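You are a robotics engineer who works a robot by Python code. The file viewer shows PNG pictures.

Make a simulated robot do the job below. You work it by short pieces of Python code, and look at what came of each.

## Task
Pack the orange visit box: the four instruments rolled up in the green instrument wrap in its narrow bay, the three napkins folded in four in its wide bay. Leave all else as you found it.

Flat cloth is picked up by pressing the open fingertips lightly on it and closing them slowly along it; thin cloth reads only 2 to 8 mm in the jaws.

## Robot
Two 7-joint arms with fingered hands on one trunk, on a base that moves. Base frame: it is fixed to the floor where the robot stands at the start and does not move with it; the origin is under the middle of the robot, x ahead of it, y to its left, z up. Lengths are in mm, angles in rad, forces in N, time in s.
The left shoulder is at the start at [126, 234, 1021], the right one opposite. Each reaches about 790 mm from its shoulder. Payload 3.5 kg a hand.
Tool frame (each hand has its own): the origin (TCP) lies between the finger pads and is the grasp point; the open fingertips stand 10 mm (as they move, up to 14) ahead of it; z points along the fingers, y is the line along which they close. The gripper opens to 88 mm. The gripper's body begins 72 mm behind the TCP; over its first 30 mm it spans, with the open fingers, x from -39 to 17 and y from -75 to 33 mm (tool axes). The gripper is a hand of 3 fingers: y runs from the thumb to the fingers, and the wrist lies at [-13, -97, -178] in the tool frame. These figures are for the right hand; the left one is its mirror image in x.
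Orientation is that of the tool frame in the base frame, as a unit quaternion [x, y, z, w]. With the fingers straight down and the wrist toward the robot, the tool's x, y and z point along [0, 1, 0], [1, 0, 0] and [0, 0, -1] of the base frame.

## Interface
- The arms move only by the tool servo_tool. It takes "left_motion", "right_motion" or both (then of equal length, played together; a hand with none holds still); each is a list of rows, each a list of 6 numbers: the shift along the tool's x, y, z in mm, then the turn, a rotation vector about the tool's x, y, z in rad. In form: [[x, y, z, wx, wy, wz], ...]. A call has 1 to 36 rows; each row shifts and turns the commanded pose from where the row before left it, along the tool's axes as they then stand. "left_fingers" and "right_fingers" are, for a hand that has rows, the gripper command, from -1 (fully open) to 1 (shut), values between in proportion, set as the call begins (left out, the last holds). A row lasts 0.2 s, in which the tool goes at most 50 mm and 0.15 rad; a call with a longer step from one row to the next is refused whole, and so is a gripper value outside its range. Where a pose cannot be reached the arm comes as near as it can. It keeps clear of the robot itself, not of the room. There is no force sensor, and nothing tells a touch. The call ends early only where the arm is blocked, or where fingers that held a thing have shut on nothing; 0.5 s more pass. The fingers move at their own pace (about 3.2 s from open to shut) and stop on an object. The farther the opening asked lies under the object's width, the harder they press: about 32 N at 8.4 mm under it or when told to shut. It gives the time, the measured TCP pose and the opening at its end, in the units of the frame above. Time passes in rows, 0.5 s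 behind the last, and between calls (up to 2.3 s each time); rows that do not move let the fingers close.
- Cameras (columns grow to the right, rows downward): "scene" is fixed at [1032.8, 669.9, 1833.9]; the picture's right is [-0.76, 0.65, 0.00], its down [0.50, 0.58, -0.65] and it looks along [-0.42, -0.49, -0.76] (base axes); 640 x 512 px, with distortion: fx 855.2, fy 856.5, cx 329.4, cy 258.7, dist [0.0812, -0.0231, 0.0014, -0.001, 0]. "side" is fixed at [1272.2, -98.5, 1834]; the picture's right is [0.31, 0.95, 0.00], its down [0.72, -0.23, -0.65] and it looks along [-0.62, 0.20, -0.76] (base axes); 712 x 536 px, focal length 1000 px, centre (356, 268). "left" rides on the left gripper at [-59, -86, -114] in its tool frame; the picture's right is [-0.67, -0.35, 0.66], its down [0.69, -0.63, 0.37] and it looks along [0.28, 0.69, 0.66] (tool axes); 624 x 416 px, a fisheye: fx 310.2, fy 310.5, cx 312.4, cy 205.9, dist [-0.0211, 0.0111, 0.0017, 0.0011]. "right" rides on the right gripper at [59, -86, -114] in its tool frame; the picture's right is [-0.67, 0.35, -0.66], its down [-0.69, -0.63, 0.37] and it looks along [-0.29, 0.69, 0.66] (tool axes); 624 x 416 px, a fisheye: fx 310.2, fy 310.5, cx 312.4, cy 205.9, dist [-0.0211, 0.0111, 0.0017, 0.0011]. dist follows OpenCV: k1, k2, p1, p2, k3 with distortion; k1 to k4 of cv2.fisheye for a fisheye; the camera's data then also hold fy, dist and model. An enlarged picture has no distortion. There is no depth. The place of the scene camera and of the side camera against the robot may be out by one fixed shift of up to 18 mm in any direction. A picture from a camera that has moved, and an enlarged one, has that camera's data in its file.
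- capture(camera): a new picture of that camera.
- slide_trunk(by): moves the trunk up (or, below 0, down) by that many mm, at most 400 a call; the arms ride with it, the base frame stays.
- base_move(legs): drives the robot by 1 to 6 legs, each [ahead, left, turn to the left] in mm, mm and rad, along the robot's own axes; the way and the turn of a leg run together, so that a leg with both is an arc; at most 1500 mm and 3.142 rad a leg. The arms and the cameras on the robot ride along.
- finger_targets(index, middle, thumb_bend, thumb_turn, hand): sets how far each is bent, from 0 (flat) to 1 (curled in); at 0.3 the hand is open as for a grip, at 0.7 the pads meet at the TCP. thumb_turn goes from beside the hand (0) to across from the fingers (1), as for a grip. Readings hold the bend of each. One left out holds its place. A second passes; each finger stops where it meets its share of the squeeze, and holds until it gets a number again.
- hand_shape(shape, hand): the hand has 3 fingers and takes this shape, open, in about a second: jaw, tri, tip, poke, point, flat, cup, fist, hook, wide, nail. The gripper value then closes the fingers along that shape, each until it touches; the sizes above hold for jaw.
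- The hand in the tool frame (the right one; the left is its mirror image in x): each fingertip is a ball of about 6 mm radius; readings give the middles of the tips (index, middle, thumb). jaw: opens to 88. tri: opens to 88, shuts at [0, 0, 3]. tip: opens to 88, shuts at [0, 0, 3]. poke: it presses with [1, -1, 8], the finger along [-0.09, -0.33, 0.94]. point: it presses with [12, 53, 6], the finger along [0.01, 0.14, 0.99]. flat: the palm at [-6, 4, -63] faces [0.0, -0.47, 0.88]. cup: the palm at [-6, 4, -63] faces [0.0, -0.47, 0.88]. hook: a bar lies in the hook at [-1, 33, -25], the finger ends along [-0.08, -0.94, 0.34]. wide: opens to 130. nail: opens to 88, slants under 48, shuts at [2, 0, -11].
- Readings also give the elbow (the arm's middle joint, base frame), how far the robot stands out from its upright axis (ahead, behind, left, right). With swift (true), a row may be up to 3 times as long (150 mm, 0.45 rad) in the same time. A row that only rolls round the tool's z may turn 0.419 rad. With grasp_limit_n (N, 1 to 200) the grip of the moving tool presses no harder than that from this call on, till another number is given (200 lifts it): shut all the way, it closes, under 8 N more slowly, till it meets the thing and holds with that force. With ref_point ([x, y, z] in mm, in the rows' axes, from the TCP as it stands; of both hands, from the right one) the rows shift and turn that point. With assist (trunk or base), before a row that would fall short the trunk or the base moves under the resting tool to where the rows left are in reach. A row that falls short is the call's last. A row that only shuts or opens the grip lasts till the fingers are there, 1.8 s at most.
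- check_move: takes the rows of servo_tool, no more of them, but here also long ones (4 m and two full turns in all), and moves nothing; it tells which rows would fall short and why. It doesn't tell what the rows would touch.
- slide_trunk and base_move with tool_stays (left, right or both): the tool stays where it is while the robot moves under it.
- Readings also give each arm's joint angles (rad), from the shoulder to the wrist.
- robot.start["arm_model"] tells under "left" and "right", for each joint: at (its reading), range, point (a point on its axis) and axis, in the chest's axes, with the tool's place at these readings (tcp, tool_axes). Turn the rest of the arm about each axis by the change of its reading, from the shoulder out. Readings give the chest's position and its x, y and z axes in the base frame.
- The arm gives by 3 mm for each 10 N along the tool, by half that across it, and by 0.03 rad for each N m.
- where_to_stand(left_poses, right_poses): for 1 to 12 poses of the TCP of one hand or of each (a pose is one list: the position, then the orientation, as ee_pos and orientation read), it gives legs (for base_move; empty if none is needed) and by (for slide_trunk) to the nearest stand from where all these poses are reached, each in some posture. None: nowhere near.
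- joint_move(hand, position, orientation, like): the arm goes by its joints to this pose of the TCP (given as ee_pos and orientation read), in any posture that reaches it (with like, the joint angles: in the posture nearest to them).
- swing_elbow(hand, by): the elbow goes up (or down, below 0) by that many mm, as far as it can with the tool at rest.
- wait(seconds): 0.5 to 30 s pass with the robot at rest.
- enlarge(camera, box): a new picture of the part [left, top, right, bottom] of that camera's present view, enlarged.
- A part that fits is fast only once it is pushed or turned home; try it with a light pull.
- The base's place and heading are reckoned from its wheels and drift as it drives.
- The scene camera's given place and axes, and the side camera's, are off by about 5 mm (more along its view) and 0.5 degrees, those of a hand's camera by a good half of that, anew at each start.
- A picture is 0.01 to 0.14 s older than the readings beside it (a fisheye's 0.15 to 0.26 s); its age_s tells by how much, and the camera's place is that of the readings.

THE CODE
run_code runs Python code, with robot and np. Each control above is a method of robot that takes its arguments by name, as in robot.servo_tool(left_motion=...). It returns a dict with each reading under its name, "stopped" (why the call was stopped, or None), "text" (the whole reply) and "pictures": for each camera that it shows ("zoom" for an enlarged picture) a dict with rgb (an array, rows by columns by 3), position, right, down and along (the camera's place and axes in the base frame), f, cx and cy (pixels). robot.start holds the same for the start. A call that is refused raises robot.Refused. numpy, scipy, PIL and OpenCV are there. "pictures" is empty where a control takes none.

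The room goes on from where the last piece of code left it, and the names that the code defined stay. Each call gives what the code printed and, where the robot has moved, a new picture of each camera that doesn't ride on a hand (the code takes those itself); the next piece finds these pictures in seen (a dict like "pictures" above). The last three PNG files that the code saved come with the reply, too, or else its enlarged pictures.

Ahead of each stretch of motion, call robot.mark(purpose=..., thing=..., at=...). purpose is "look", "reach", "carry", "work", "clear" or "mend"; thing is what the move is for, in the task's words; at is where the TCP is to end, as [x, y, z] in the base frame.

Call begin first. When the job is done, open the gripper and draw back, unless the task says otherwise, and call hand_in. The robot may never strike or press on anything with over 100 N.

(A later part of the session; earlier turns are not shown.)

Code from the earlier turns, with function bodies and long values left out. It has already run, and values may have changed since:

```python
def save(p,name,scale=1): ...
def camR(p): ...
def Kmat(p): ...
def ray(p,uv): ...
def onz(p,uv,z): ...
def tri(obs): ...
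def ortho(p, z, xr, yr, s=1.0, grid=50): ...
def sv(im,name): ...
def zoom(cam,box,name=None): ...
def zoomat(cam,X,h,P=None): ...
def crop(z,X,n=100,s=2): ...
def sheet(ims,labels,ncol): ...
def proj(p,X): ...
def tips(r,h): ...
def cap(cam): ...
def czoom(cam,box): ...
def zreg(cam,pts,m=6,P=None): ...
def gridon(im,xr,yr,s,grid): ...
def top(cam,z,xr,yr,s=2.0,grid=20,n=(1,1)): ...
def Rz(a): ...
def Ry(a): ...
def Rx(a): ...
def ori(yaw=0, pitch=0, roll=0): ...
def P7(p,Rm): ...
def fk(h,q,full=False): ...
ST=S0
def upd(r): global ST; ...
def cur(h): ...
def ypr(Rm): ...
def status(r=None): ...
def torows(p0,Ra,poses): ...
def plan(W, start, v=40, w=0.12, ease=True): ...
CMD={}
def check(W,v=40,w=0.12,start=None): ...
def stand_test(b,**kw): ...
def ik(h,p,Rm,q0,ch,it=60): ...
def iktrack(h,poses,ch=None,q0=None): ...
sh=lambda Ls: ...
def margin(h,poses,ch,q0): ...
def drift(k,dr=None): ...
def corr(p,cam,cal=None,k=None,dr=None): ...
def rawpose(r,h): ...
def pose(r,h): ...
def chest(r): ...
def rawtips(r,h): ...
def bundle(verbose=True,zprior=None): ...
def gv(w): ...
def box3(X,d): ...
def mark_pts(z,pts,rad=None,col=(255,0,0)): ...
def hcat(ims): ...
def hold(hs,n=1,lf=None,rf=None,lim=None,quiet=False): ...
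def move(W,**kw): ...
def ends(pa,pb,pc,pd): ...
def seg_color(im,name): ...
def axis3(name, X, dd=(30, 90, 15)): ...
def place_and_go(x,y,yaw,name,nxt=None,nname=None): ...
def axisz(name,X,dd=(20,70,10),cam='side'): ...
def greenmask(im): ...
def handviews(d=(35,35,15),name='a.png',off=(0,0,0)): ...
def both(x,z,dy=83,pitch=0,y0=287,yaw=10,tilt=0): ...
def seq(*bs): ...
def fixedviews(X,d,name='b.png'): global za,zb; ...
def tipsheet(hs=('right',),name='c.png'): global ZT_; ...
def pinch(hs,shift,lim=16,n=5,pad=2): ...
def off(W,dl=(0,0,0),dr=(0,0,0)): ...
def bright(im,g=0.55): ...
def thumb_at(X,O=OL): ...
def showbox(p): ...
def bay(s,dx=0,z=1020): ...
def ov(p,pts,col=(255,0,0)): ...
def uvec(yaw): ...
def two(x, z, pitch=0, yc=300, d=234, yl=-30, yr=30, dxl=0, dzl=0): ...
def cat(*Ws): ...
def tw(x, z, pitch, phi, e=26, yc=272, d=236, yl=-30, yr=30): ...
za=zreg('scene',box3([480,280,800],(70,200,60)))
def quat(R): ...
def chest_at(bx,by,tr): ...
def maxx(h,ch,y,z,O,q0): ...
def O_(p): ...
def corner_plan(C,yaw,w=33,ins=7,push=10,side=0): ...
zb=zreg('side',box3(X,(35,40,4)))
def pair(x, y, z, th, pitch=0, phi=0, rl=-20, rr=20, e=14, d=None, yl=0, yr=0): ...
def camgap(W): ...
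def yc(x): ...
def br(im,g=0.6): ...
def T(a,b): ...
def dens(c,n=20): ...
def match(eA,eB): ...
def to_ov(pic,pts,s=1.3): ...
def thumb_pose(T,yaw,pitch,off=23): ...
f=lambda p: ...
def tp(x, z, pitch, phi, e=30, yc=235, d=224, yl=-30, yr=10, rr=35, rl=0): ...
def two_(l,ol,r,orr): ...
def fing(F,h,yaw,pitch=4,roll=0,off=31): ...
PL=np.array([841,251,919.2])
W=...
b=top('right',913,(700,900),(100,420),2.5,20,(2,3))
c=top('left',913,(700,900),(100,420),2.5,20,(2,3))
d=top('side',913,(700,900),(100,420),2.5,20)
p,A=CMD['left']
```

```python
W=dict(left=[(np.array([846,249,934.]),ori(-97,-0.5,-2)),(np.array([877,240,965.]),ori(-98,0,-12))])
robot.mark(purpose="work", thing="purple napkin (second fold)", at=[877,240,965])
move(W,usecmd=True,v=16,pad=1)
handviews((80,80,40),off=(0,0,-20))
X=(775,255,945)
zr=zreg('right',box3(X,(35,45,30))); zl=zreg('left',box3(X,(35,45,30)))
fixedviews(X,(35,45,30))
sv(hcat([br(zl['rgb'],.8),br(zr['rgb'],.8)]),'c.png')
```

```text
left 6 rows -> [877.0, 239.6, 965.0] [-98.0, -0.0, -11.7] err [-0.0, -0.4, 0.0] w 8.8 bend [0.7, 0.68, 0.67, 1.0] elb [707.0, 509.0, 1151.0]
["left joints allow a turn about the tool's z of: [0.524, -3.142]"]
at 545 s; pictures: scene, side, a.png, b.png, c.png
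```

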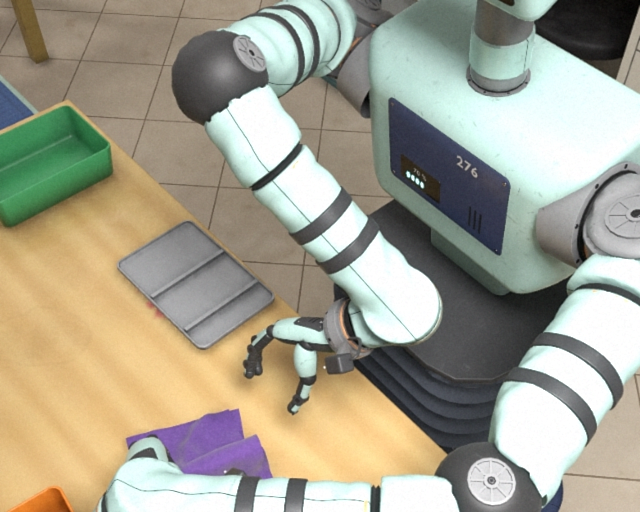

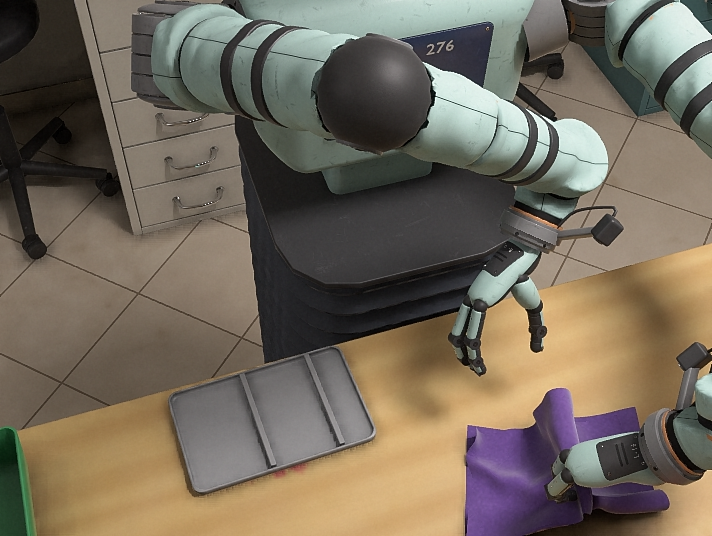

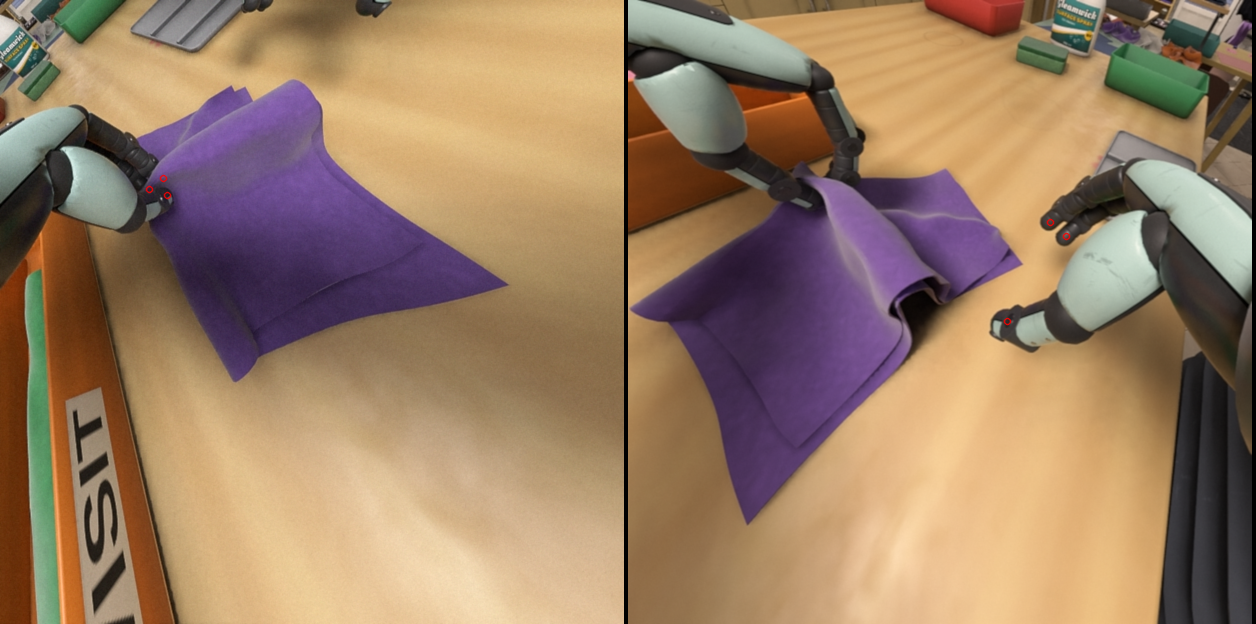

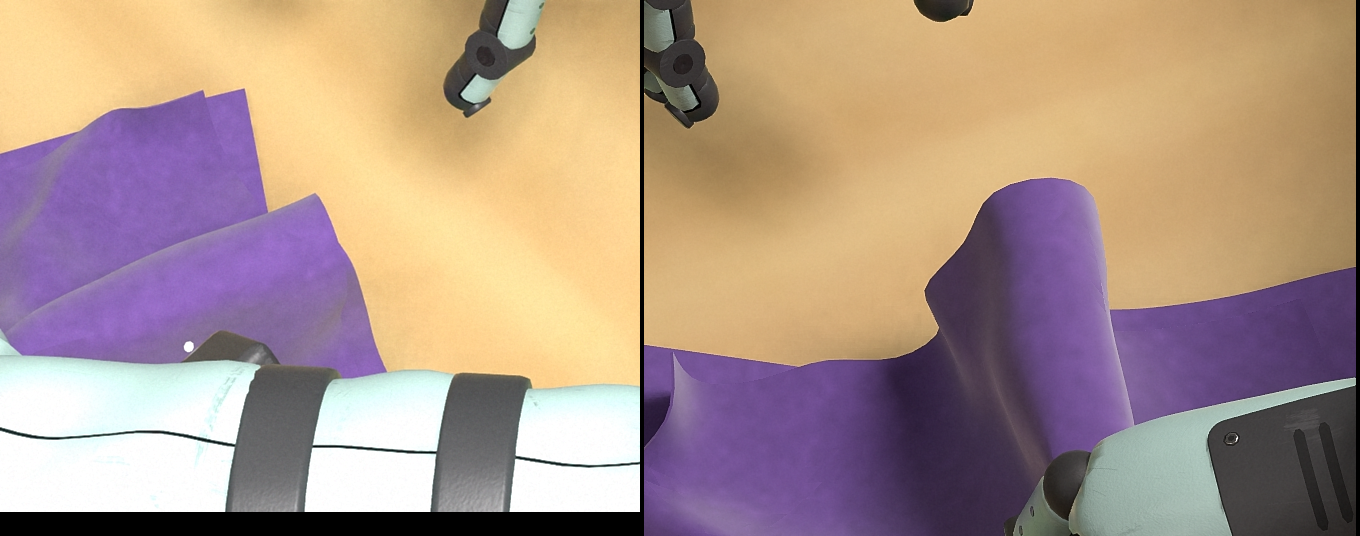

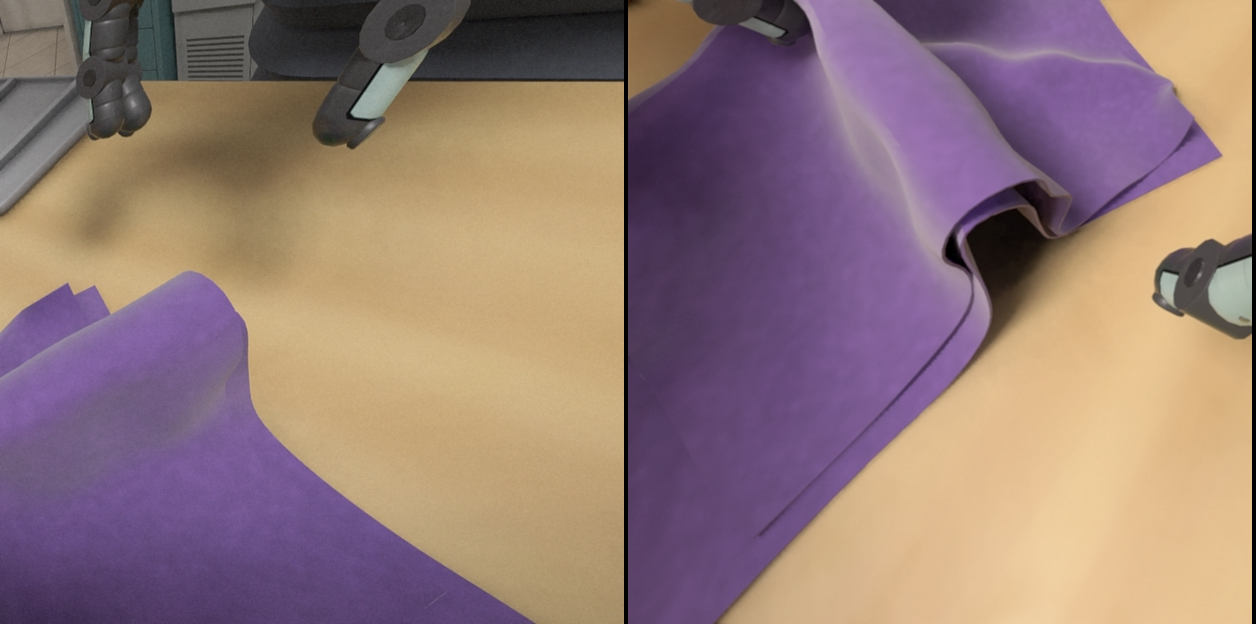

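```python
R=lambda x,y:(x-628,y); S=lambda x,y:(x-644,y)
print('crest top',tri([(zr,R(1020,182)),(zb,S(1045,178)),(za,(316,194)),(zl,(192,271))]))
print('crest top 2',tri([(zr,R(1035,180)),(za,(316,194))]), tri([(zr,R(985,198)),(zl,(205,277))]))
print('right shoulder',tri([(zr,R(1070,198)),(zb,S(925,291))]))
print('left shoulder',tri([(zr,R(944,254)),(zl,(228,375))]), tri([(zr,R(950,238)),(zl,(238,340))]))
print('TR',tri([(zr,R(1194,120)),(za,(204,91)),(zl,(68,284))]),'BR',tri([(zr,R(1221,156)),(za,(245,89)),(zl,(95,286))]))
print('TL',onz(zr,R(760,535),914))
b=top('right',913,(720,920),(130,400),2.8,20,(2,3)); c=top('left',913,(720,920),(130,400),2.8,20,(2,3))
sv(br(b,.8),'a.png'); sv(br(c,.8),'b.png')
```

```text
crest top (array([777.86, 258.32, 984.15]), [2.2, 2.6, 3.1, 3.5])
crest top 2 (array([774.95, 255.21, 981.2 ]), [1.1, 1.1]) (array([781.07, 263.79, 982.46]), [2.6, 2.6])
right shoulder (array([776.7 , 239.7 , 944.41]), [2.3, 2.3])
left shoulder (array([789.2 , 274.65, 957.2 ]), [0.7, 0.7]) (array([785.47, 273.91, 969.13]), [0.3, 0.3])
TR (array([766.65, 181.25, 927.82]), [2.0, 2.9, 2.5]) BR (array([752.18, 179.48, 911.04]), [1.8, 2.9, 2.4])
TL [[791.28 336.16 914.  ]]
at 545 s; pictures: a.png, b.png
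```

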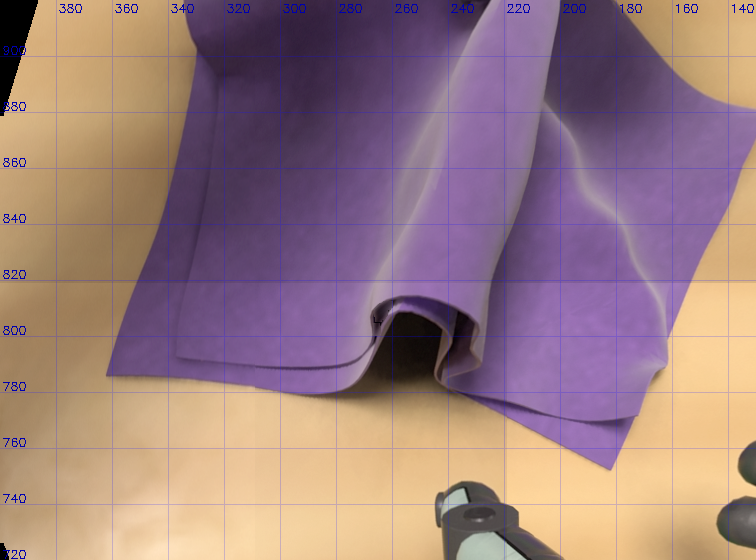

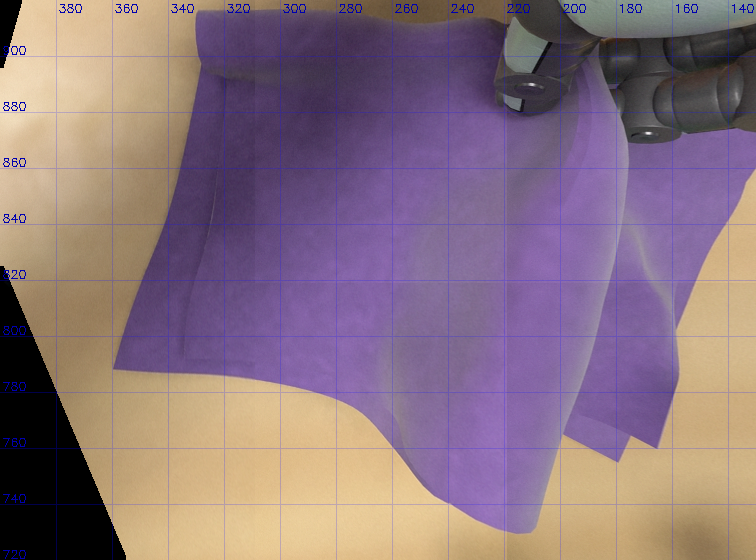

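```python
OR=ori(-96,0,33)
W=dict(right=[(np.array([742,250,997.]),ori(-88,0,31)),(np.array([776,256,987.]),ori(-93,0,32)),(np.array([799,253,966.]),OR)])
move(W,chk=True)
print(camgap(dict(left=[cur('left')]*3,right=W['right'])))
```

```text
4 rows; every row is in reach
right fingertips at the last pose, as now bent (base frame): [[798.0, 221.0, 966.0], [786.0, 222.0, 959.0], [800.0, 288.0, 964.0]]
[(129, 304), (90, 265), (60, 241)]
at 545 s; pictures: scene, side
```

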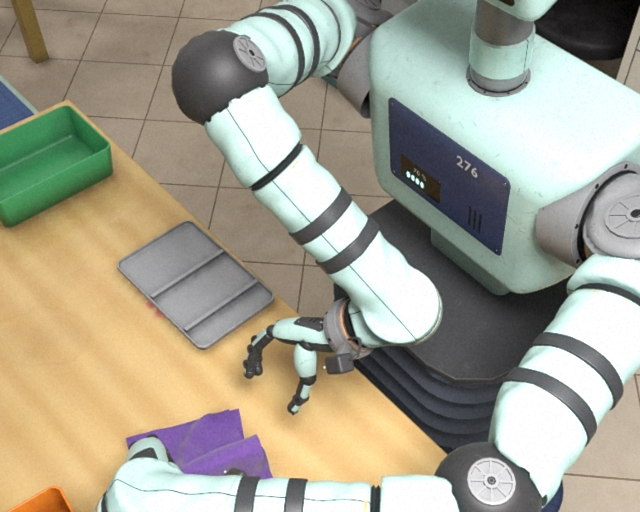

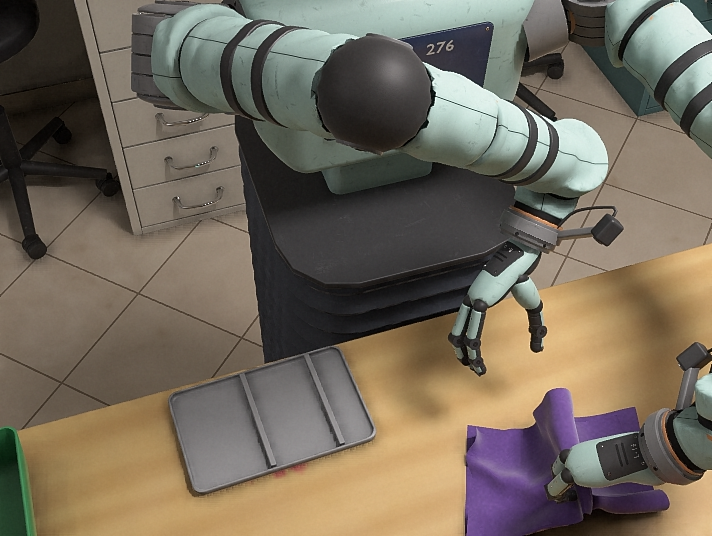

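```python
robot.mark(purpose="reach", thing="purple napkin (second fold)", at=[799,253,966])
move(W,v=22)
handviews((60,60,30),off=(0,0,0))
fixedviews((825,250,955),(80,80,30))
```

```text
right 6 rows -> [799.0, 253.1, 965.7] [-96.0, -0.2, 33.1] err [-0.0, 0.1, -0.3] w 53.7 bend [0.45, 0.45, 0.46, 1.0] elb [676.0, 116.0, 1258.0]
["right joints allow a turn about the tool's z of: [2.967, 0.0]"]
at 547 s; pictures: scene, side, a.png, b.png
```

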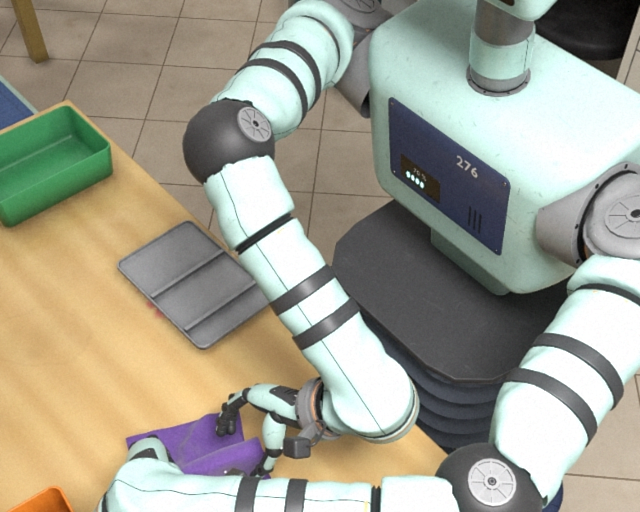

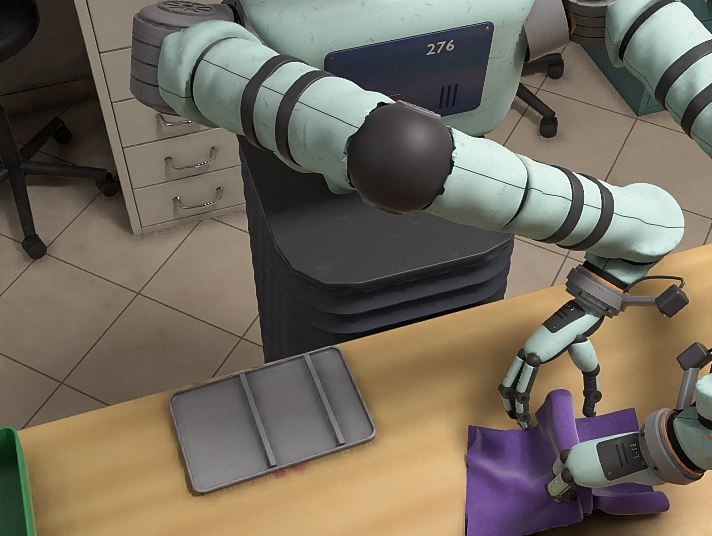

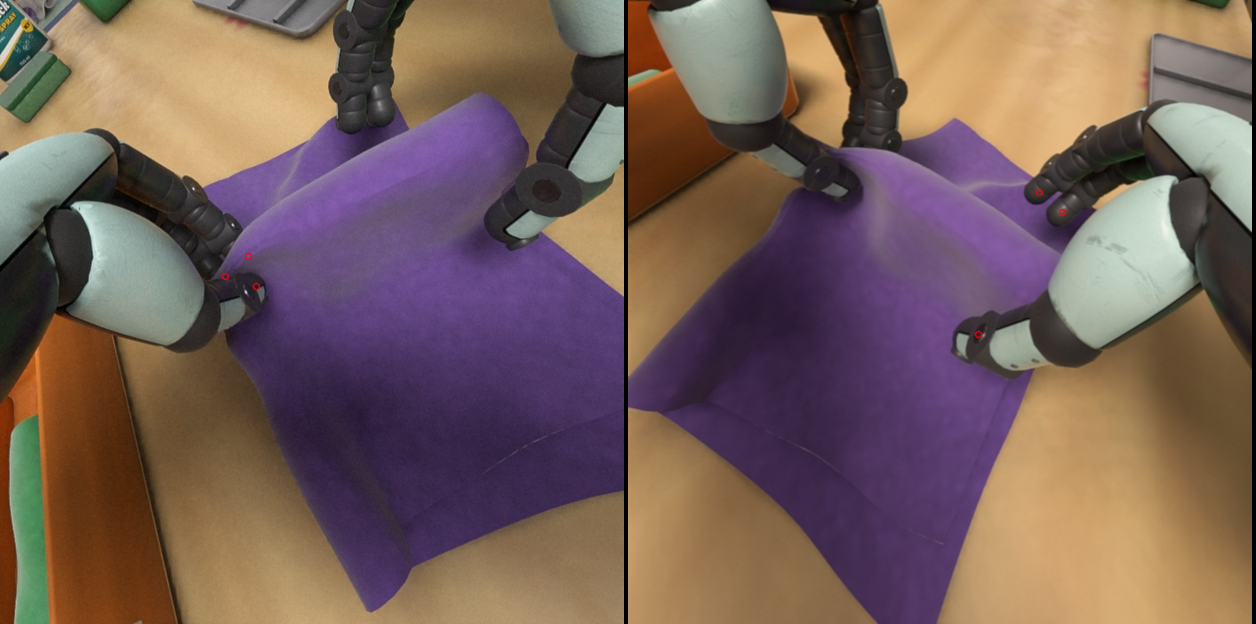

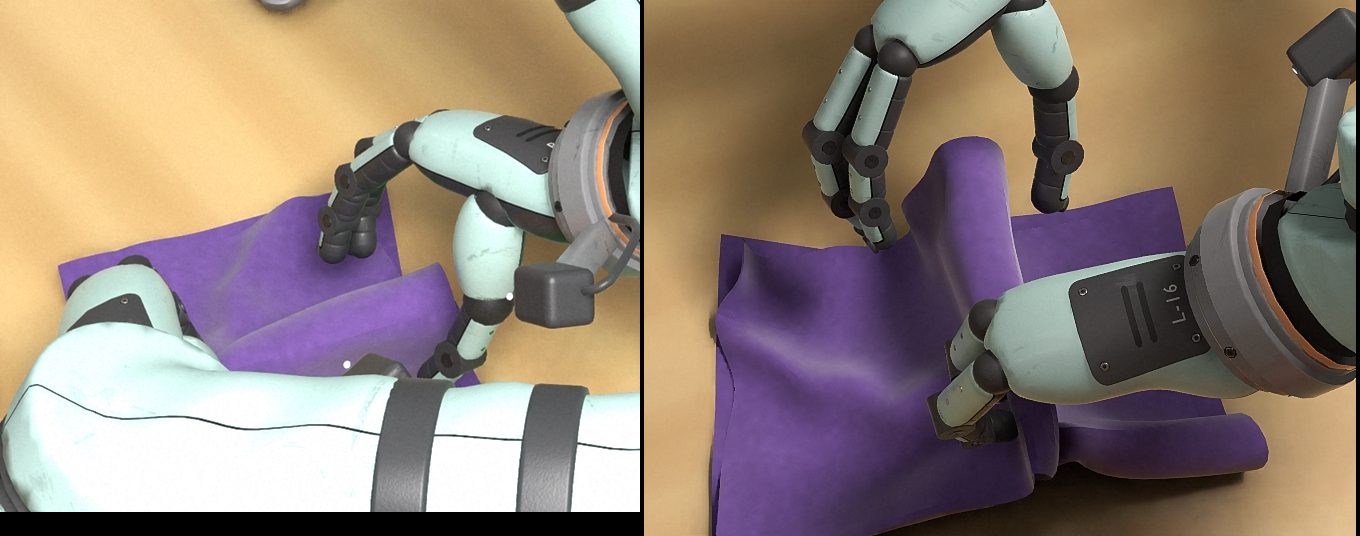

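```python
move(dict(right=[(np.array([799.5,253,961.5]),OR)]),usecmd=True,rf=1,lim=10,pad=8)
print(np.array(ST['right_fingertips']))
handviews((60,60,30),off=(0,0,0))
fixedviews((825,250,955),(80,80,30))
```

```text
right 9 rows -> [799.5, 253.6, 961.5] [-96.0, -0.1, 33.2] err [-0.0, 0.6, 0.0] w 0.0 bend [0.68, 0.7, 0.69, 1.0] elb [676.0, 117.0, 1255.0]
["right joints allow a turn about the tool's z of: [2.967, 0.0]"]
[[  5.7   3.    4.2]
 [ -7.9   2.7   4.3]
 [  0.3 -11.1   4. ]]
at 551 s; pictures: scene, side, a.png, b.png
```

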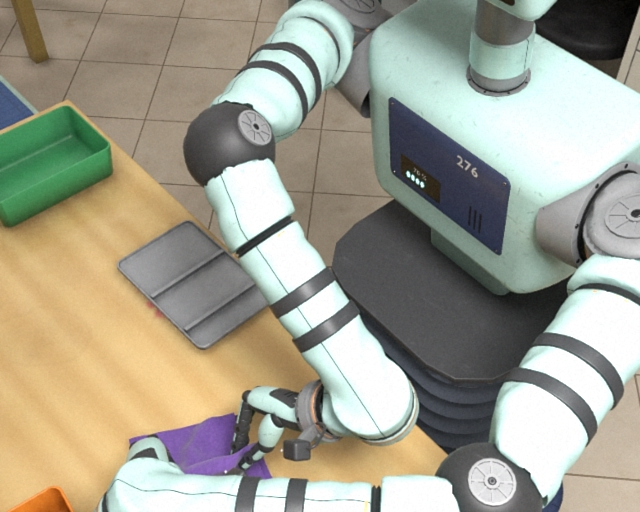

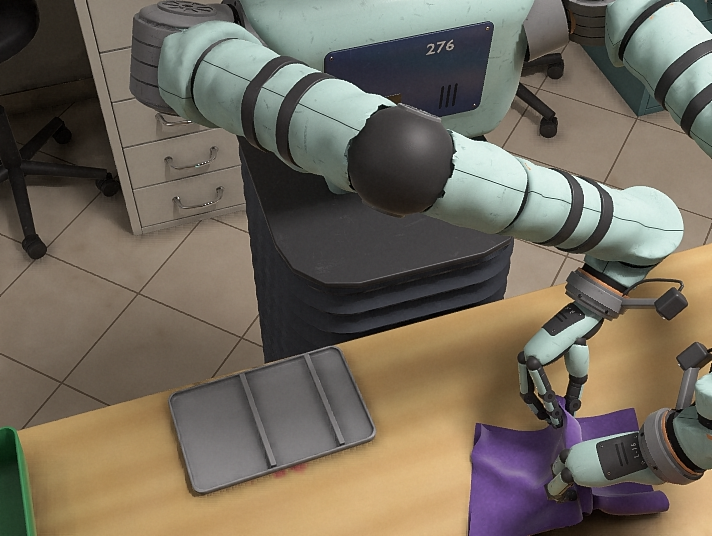

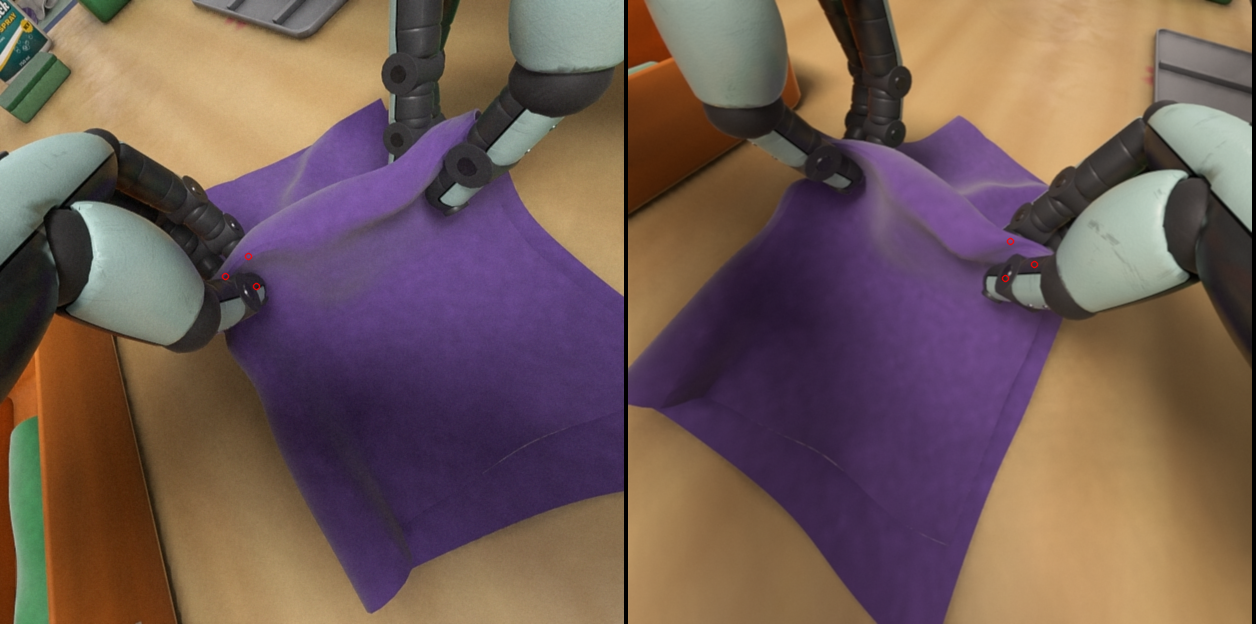

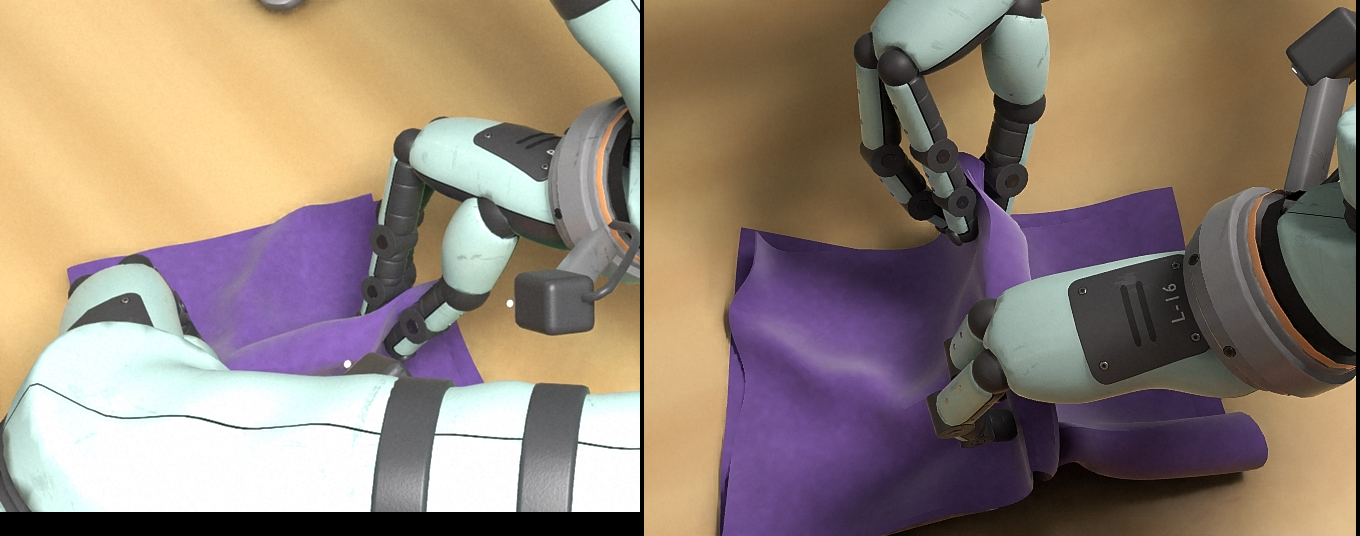

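```python
pl,Al=cur('left'); pr,Ar=cur('right'); dd=pl-pr; print(dd, np.hypot(*dd[:2]), np.degrees(np.arctan2(dd[1],dd[0])))
DD=float(np.hypot(*dd[:2]))+1.5
k=dict(e=4)
W1=cat(pair(838,246,1005,-100,rl=-12,rr=33,yl=2,yr=4,**k),pair(836,243,1064,-96,rl=-14,rr=31,yl=1,yr=3,**k))
W2=cat(pair(828,241,1068,-75,rl=-15,rr=31,yr=2,**k),pair(825,241,1068,-50,rl=-15,rr=31,yr=1,**k),pair(830,240,1068,-28,pitch=-3,rl=-15,rr=31,**k),pair(840,238,1068,-5.7,pitch=-6,rl=-15,rr=31,**k))
print(camgap(cat(W1,W2))); move(cat(W1,W2),chk=True,usecmd=True)
```

```text
[ 77.21 -13.86   3.3 ] 78.44137938613768 -10.178201332186694
[(62, 243), (61, 243), (64, 246), (62, 245), (61, 243), (61, 243)]
17 rows; every row is in reach
left fingertips at the last pose, as now bent (base frame): [[847.0, 272.0, 1070.0], [849.0, 286.0, 1066.0], [835.0, 278.0, 1069.0]]
right fingertips at the last pose, as now bent (base frame): [[834.0, 206.0, 1067.0], [834.0, 194.0, 1059.0], [822.0, 203.0, 1062.0]]
at 554 s; pictures: scene, side
```

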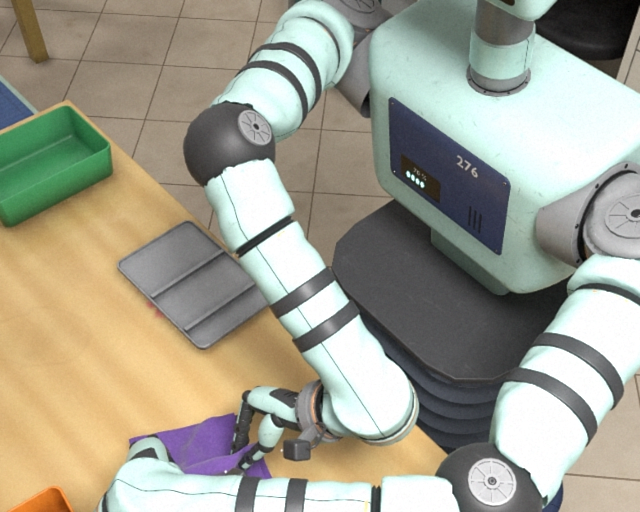

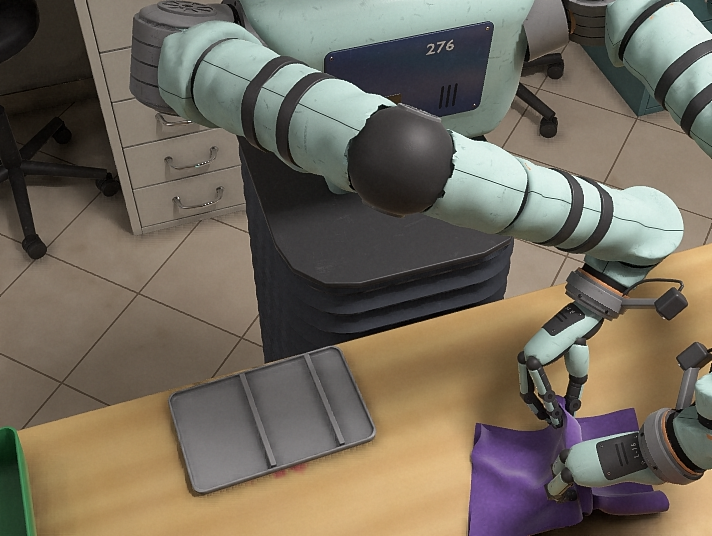

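```python
robot.mark(purpose="work", thing="purple napkin (second fold)", at=[840,238,1068])
move(cat(W1,W2),v=25,usecmd=True)
fixedviews((840,240,1000),(90,90,80))
zl=zreg('left',box3((840,238,1000),(30,70,60))); zr=zreg('right',box3((840,238,1000),(30,70,60))); sv(hcat([br(zl['rgb'],.7),br(zr['rgb'],.7)]),'a.png')
```

```text
left 19 rows -> [843.5, 276.5, 1070.2] [-6.0, -6.4, -14.8] err [-0.5, -1.2, 0.2] w 8.5 bend [0.7, 0.68, 0.67, 1.0] elb [651.0, 623.0, 1248.0]
right 19 rows -> [836.1, 197.8, 1067.3] [-5.9, -6.2, 31.0] err [0.1, -0.4, 1.3] w 0.0 bend [0.7, 0.71, 0.7, 1.0] elb [660.0, -146.0, 1330.0]
["left joints allow a turn about the tool's z of: [2.443, -1.745]", "right joints allow a turn about the tool's z of: [6.283, -3.84]"]
at 558 s; pictures: scene, side, b.png, a.png
```

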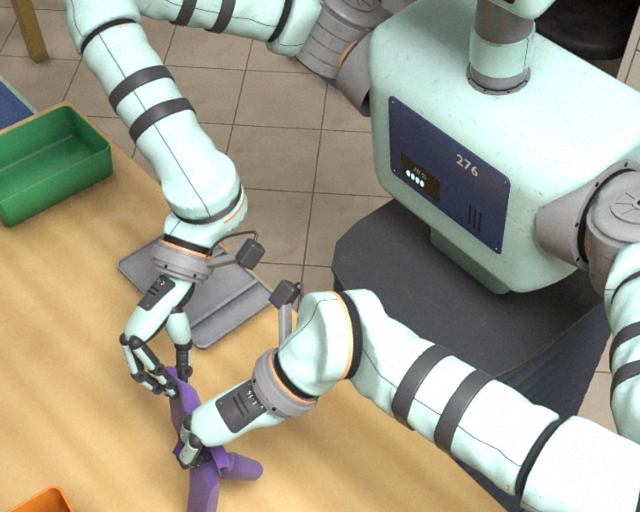

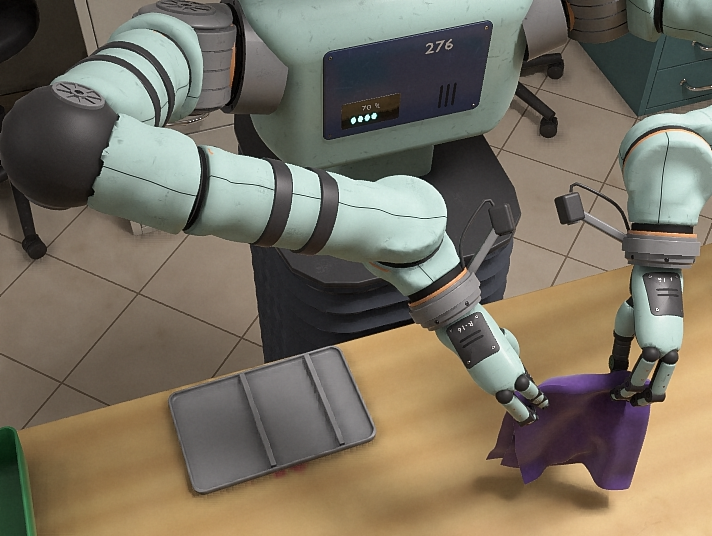

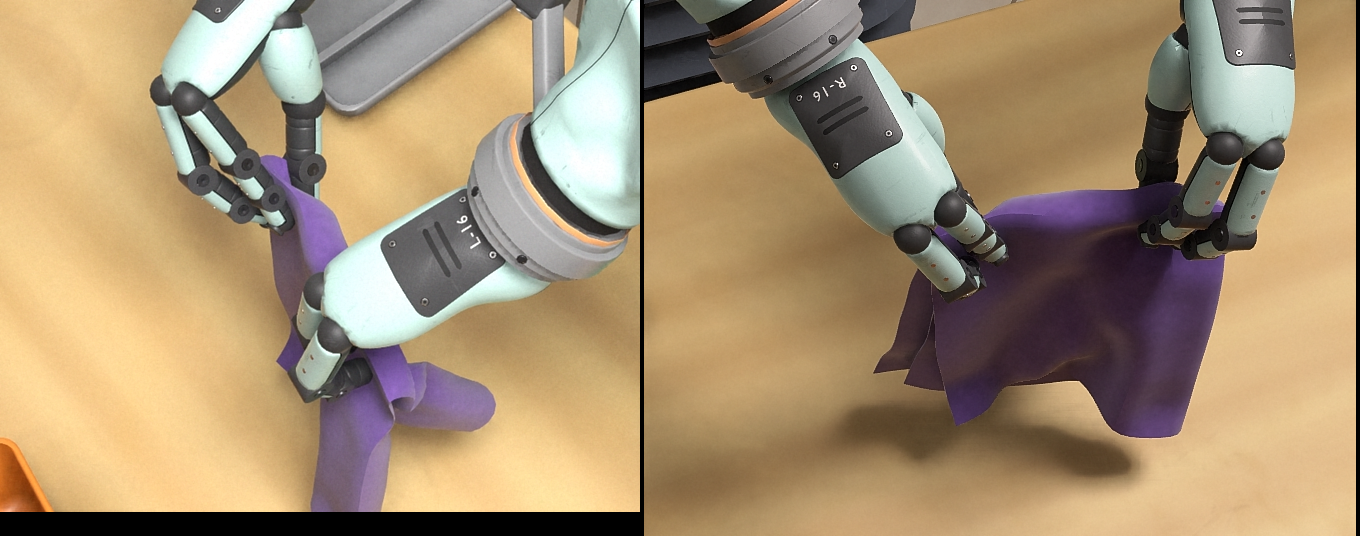

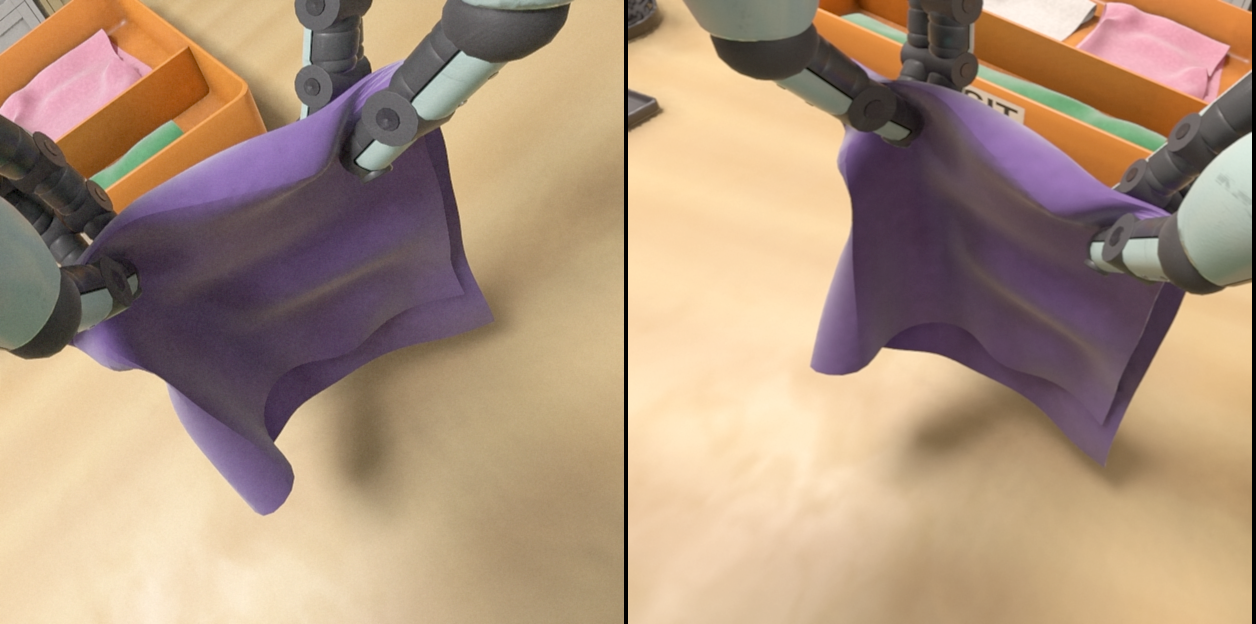

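```python
print('BL',tri([(zl,(493,320)),(zr,R(1105,465)),(zb,S(874,373))]))
print('TL',tri([(zl,(463,295)),(zr,R(1103,424))]))
print('tubeL',tri([(zl,(270,513)),(zr,R(828,372))]))
for y in (165,175,185): pass
def onx(pic,uv,x):
    a=onz(pic,uv,900)[0]; b=onz(pic,uv,1000)[0]; t=(x-a[0])/(b[0]-a[0]); return a+t*(b-a)
print('mid corner',onx(zb,S(905,384),840),'front corner',tri([(zb,S(955,426)),(za,(277,361))]))
```

```text
BL (array([808.07, 173.75, 937.1 ]), [0.3, 0.4, 0.8])
TL (array([814.07, 181.87, 962.76]), [0.1, 0.1])
tubeL (array([797.29, 290.29, 963.08]), [0.5, 0.5])
mid corner [840.   170.28 982.16] front corner (array([851.04, 194.41, 948.81]), [0.3, 0.3])
at 558 s; pictures: none, as the robot has not moved
```

```python
robot.mark(purpose="carry", thing="purple napkin", at=[840,238,1068])
r=robot.slide_trunk(by=-150,tool_stays='both'); upd(r); CMD.clear(); status()
def yc(x): return 236+(1195-x)*0.04
Wa=cat(pair(880,243,1060,-5.7,pitch=-11,rl=-15,rr=31,**k),
       pair(950,yc(950),1044,-5.7,pitch=-13,phi=-3,rl=-15,rr=30,**k),
       pair(1020,yc(1020),1020,-5.7,pitch=-14,phi=-25,rl=-16,rr=29,**k),
       pair(1080,yc(1080),1006,-5.7,pitch=-17,phi=-52,rl=-17,rr=28,**k),
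       pair(1130,yc(1130),994,-5.7,pitch=-21,phi=-65,rl=-19,rr=27,**k))
Wb=cat(pair(1170,yc(1170),973,-5.7,pitch=-25,phi=-60,rl=-20,rr=26,**k),
       pair(1194,yc(1194),955,-5.7,pitch=-26,phi=-70,rl=-21,rr=25,**k))
print(camgap(cat(Wa,Wb))); move(cat(Wa,Wb),chk=True)
```

```text
left [843.3, 277.1, 1070.6] [-6.0, -6.3, -14.7] w 8.5 bend [0.7, 0.68, 0.67, 1.0] elb [678.0, 623.0, 1163.0]
right [835.9, 198.6, 1067.7] [-5.5, -6.2, 31.0] w 0.0 bend [0.7, 0.71, 0.7, 1.0] elb [652.0, -173.0, 1230.0]
t 561.4 stopped None base [352.4, 206.0, -0.001] chest [420.3, 207.1, 1017.8]
[(61, 243), (58, 240), (58, 240), (58, 240), (61, 243), (61, 243), (61, 243)]
11 rows; every row is in reach
left fingertips at the last pose, as now bent (base frame): [[1202.0, 272.0, 958.0], [1207.0, 284.0, 954.0], [1193.0, 278.0, 952.0]]
right fingertips at the last pose, as now bent (base frame): [[1186.0, 203.0, 953.0], [1189.0, 189.0, 947.0], [1176.0, 199.0, 946.0]]
at 562 s; pictures: scene, side
```

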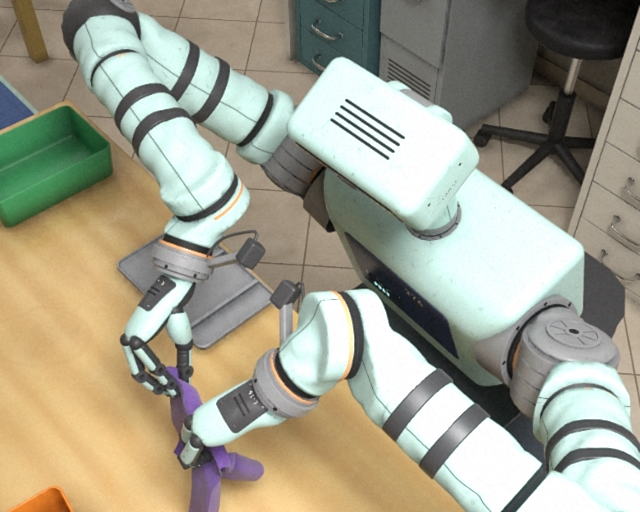

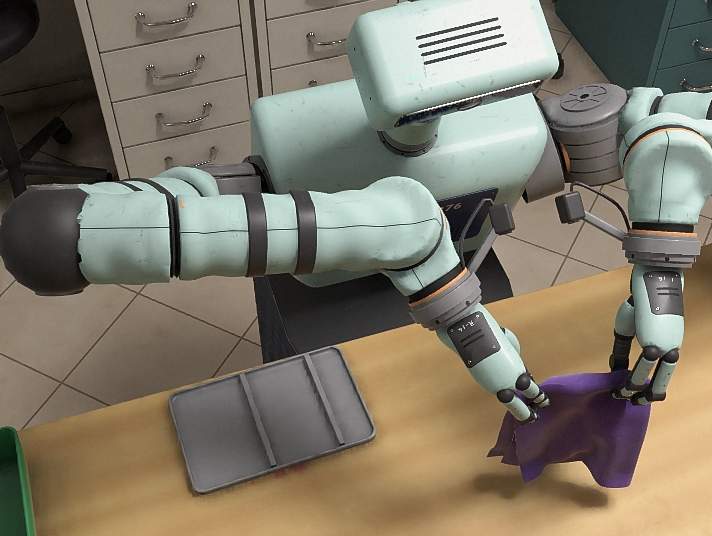

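```python
robot.mark(purpose="carry", thing="purple napkin", at=[1194,236,955])
move(Wa,v=25)
sv(hcat([br(cap('left')['rgb'],.8),br(cap('right')['rgb'],.8)]),'a.png')
```

```text
left 14 rows -> [1135.9, 278.7, 992.5] [-5.6, -20.9, -19.1] err [0.1, 0.5, -2.3] w 8.5 bend [0.7, 0.68, 0.67, 1.0] elb [765.0, 537.0, 1049.0]
right 14 rows -> [1124.4, 198.5, 992.2] [-5.8, -20.8, 26.9] err [0.2, -0.5, -1.0] w 0.0 bend [0.7, 0.71, 0.7, 1.0] elb [757.0, -78.0, 1135.0]
["left joints allow a turn about the tool's z of: [1.047, -1.222]", "right joints allow a turn about the tool's z of: [1.047, -0.349]"]
at 565 s; pictures: scene, side, a.png
```

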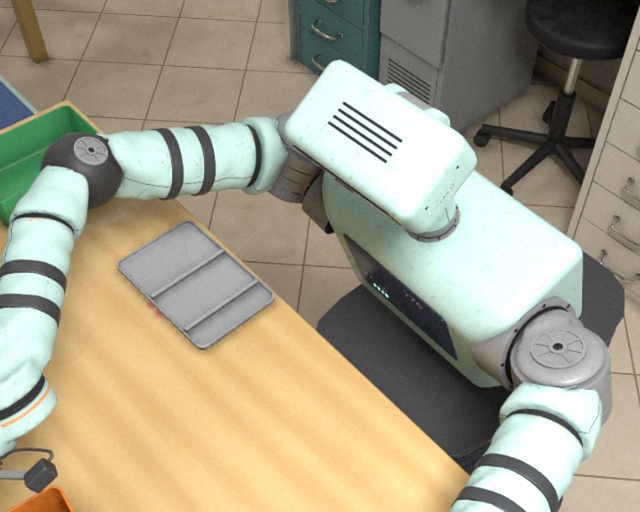

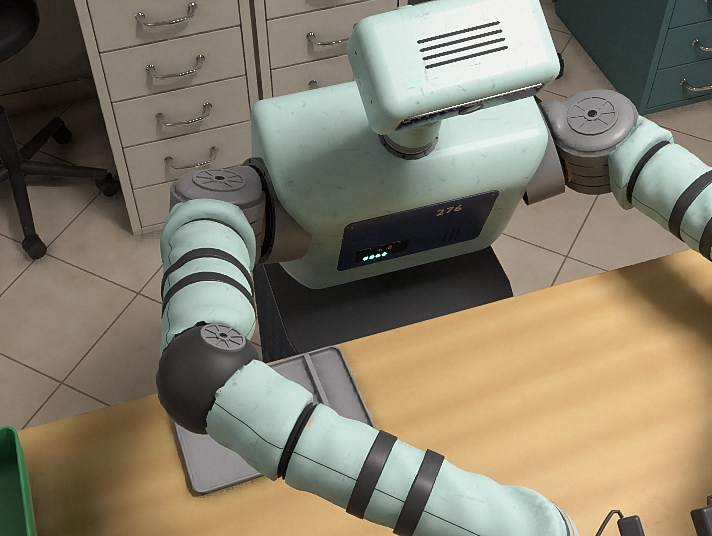

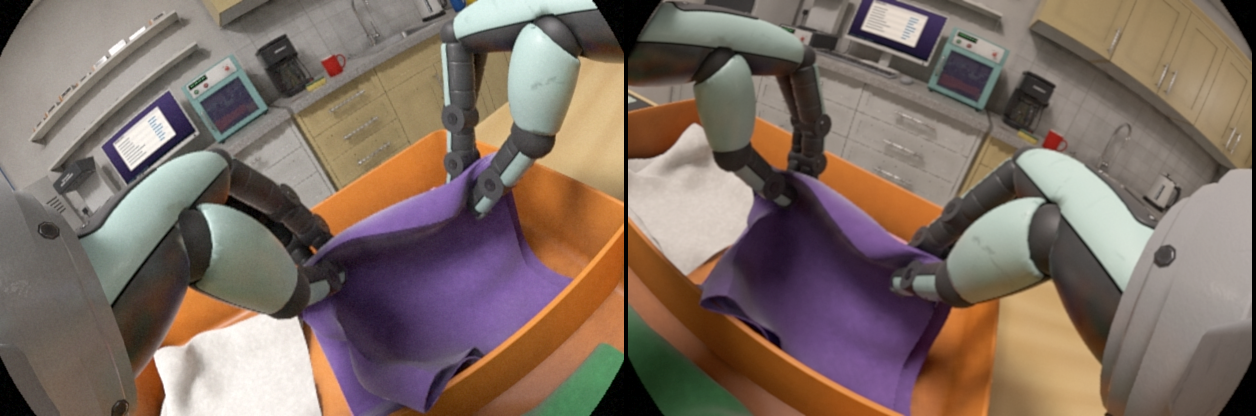

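```python
X=(1090,270,945)
zl=zreg('left',box3(X,(25,35,20))); zr=zreg('right',box3(X,(25,35,20))); sv(hcat([br(zl['rgb'],.7),br(zr['rgb'],.7)]),'a.png')
```

```text
at 565 s; pictures: a.png
```

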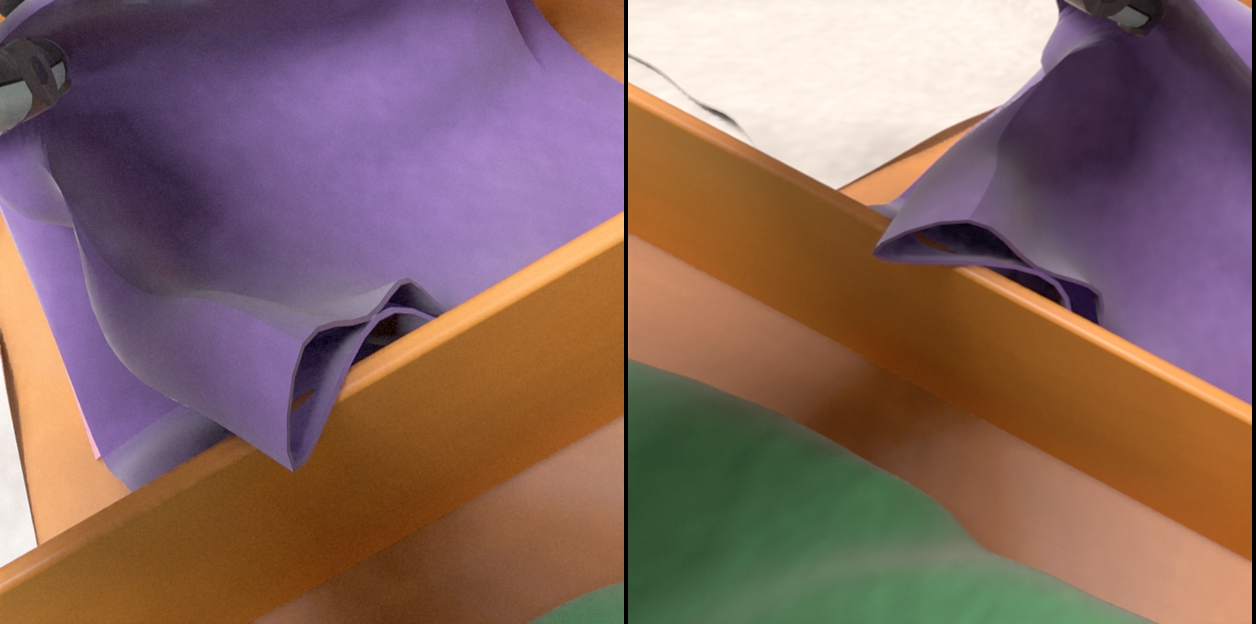

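```python
move(Wb,v=16,usecmd=True)
sv(hcat([br(cap('left')['rgb'],.8),br(cap('right')['rgb'],.8)]),'a.png')
X=(1140,240,930)
zl=zreg('left',box3(X,(60,70,10))); zr=zreg('right',box3(X,(60,70,10))); sv(hcat([br(zl['rgb'],.7),br(zr['rgb'],.7)]),'b.png')
a=top('left',922,(1050,1250),(140,340),3.0,20,(3,3)); b=top('right',922,(1050,1250),(140,340),3.0,20,(3,3))
sv(br(hcat([a,b]),.7),'t.png')
```

```text
left 6 rows -> [1201.1, 275.4, 953.8] [-5.5, -26.1, -21.1] err [1.2, -0.2, -1.9] w 8.5 bend [0.7, 0.68, 0.67, 1.0] elb [780.0, 480.0, 1022.0]
right 6 rows -> [1190.0, 195.1, 953.1] [-5.8, -25.9, 25.1] err [1.8, -1.3, -1.2] w 0.0 bend [0.7, 0.71, 0.7, 1.0] elb [777.0, -31.0, 1083.0]
["left joints allow a turn about the tool's z of: [0.0, -0.873]", "right joints allow a turn about the tool's z of: [0.698, -0.175]"]
at 567 s; pictures: scene, side, a.png, b.png, t.png
```

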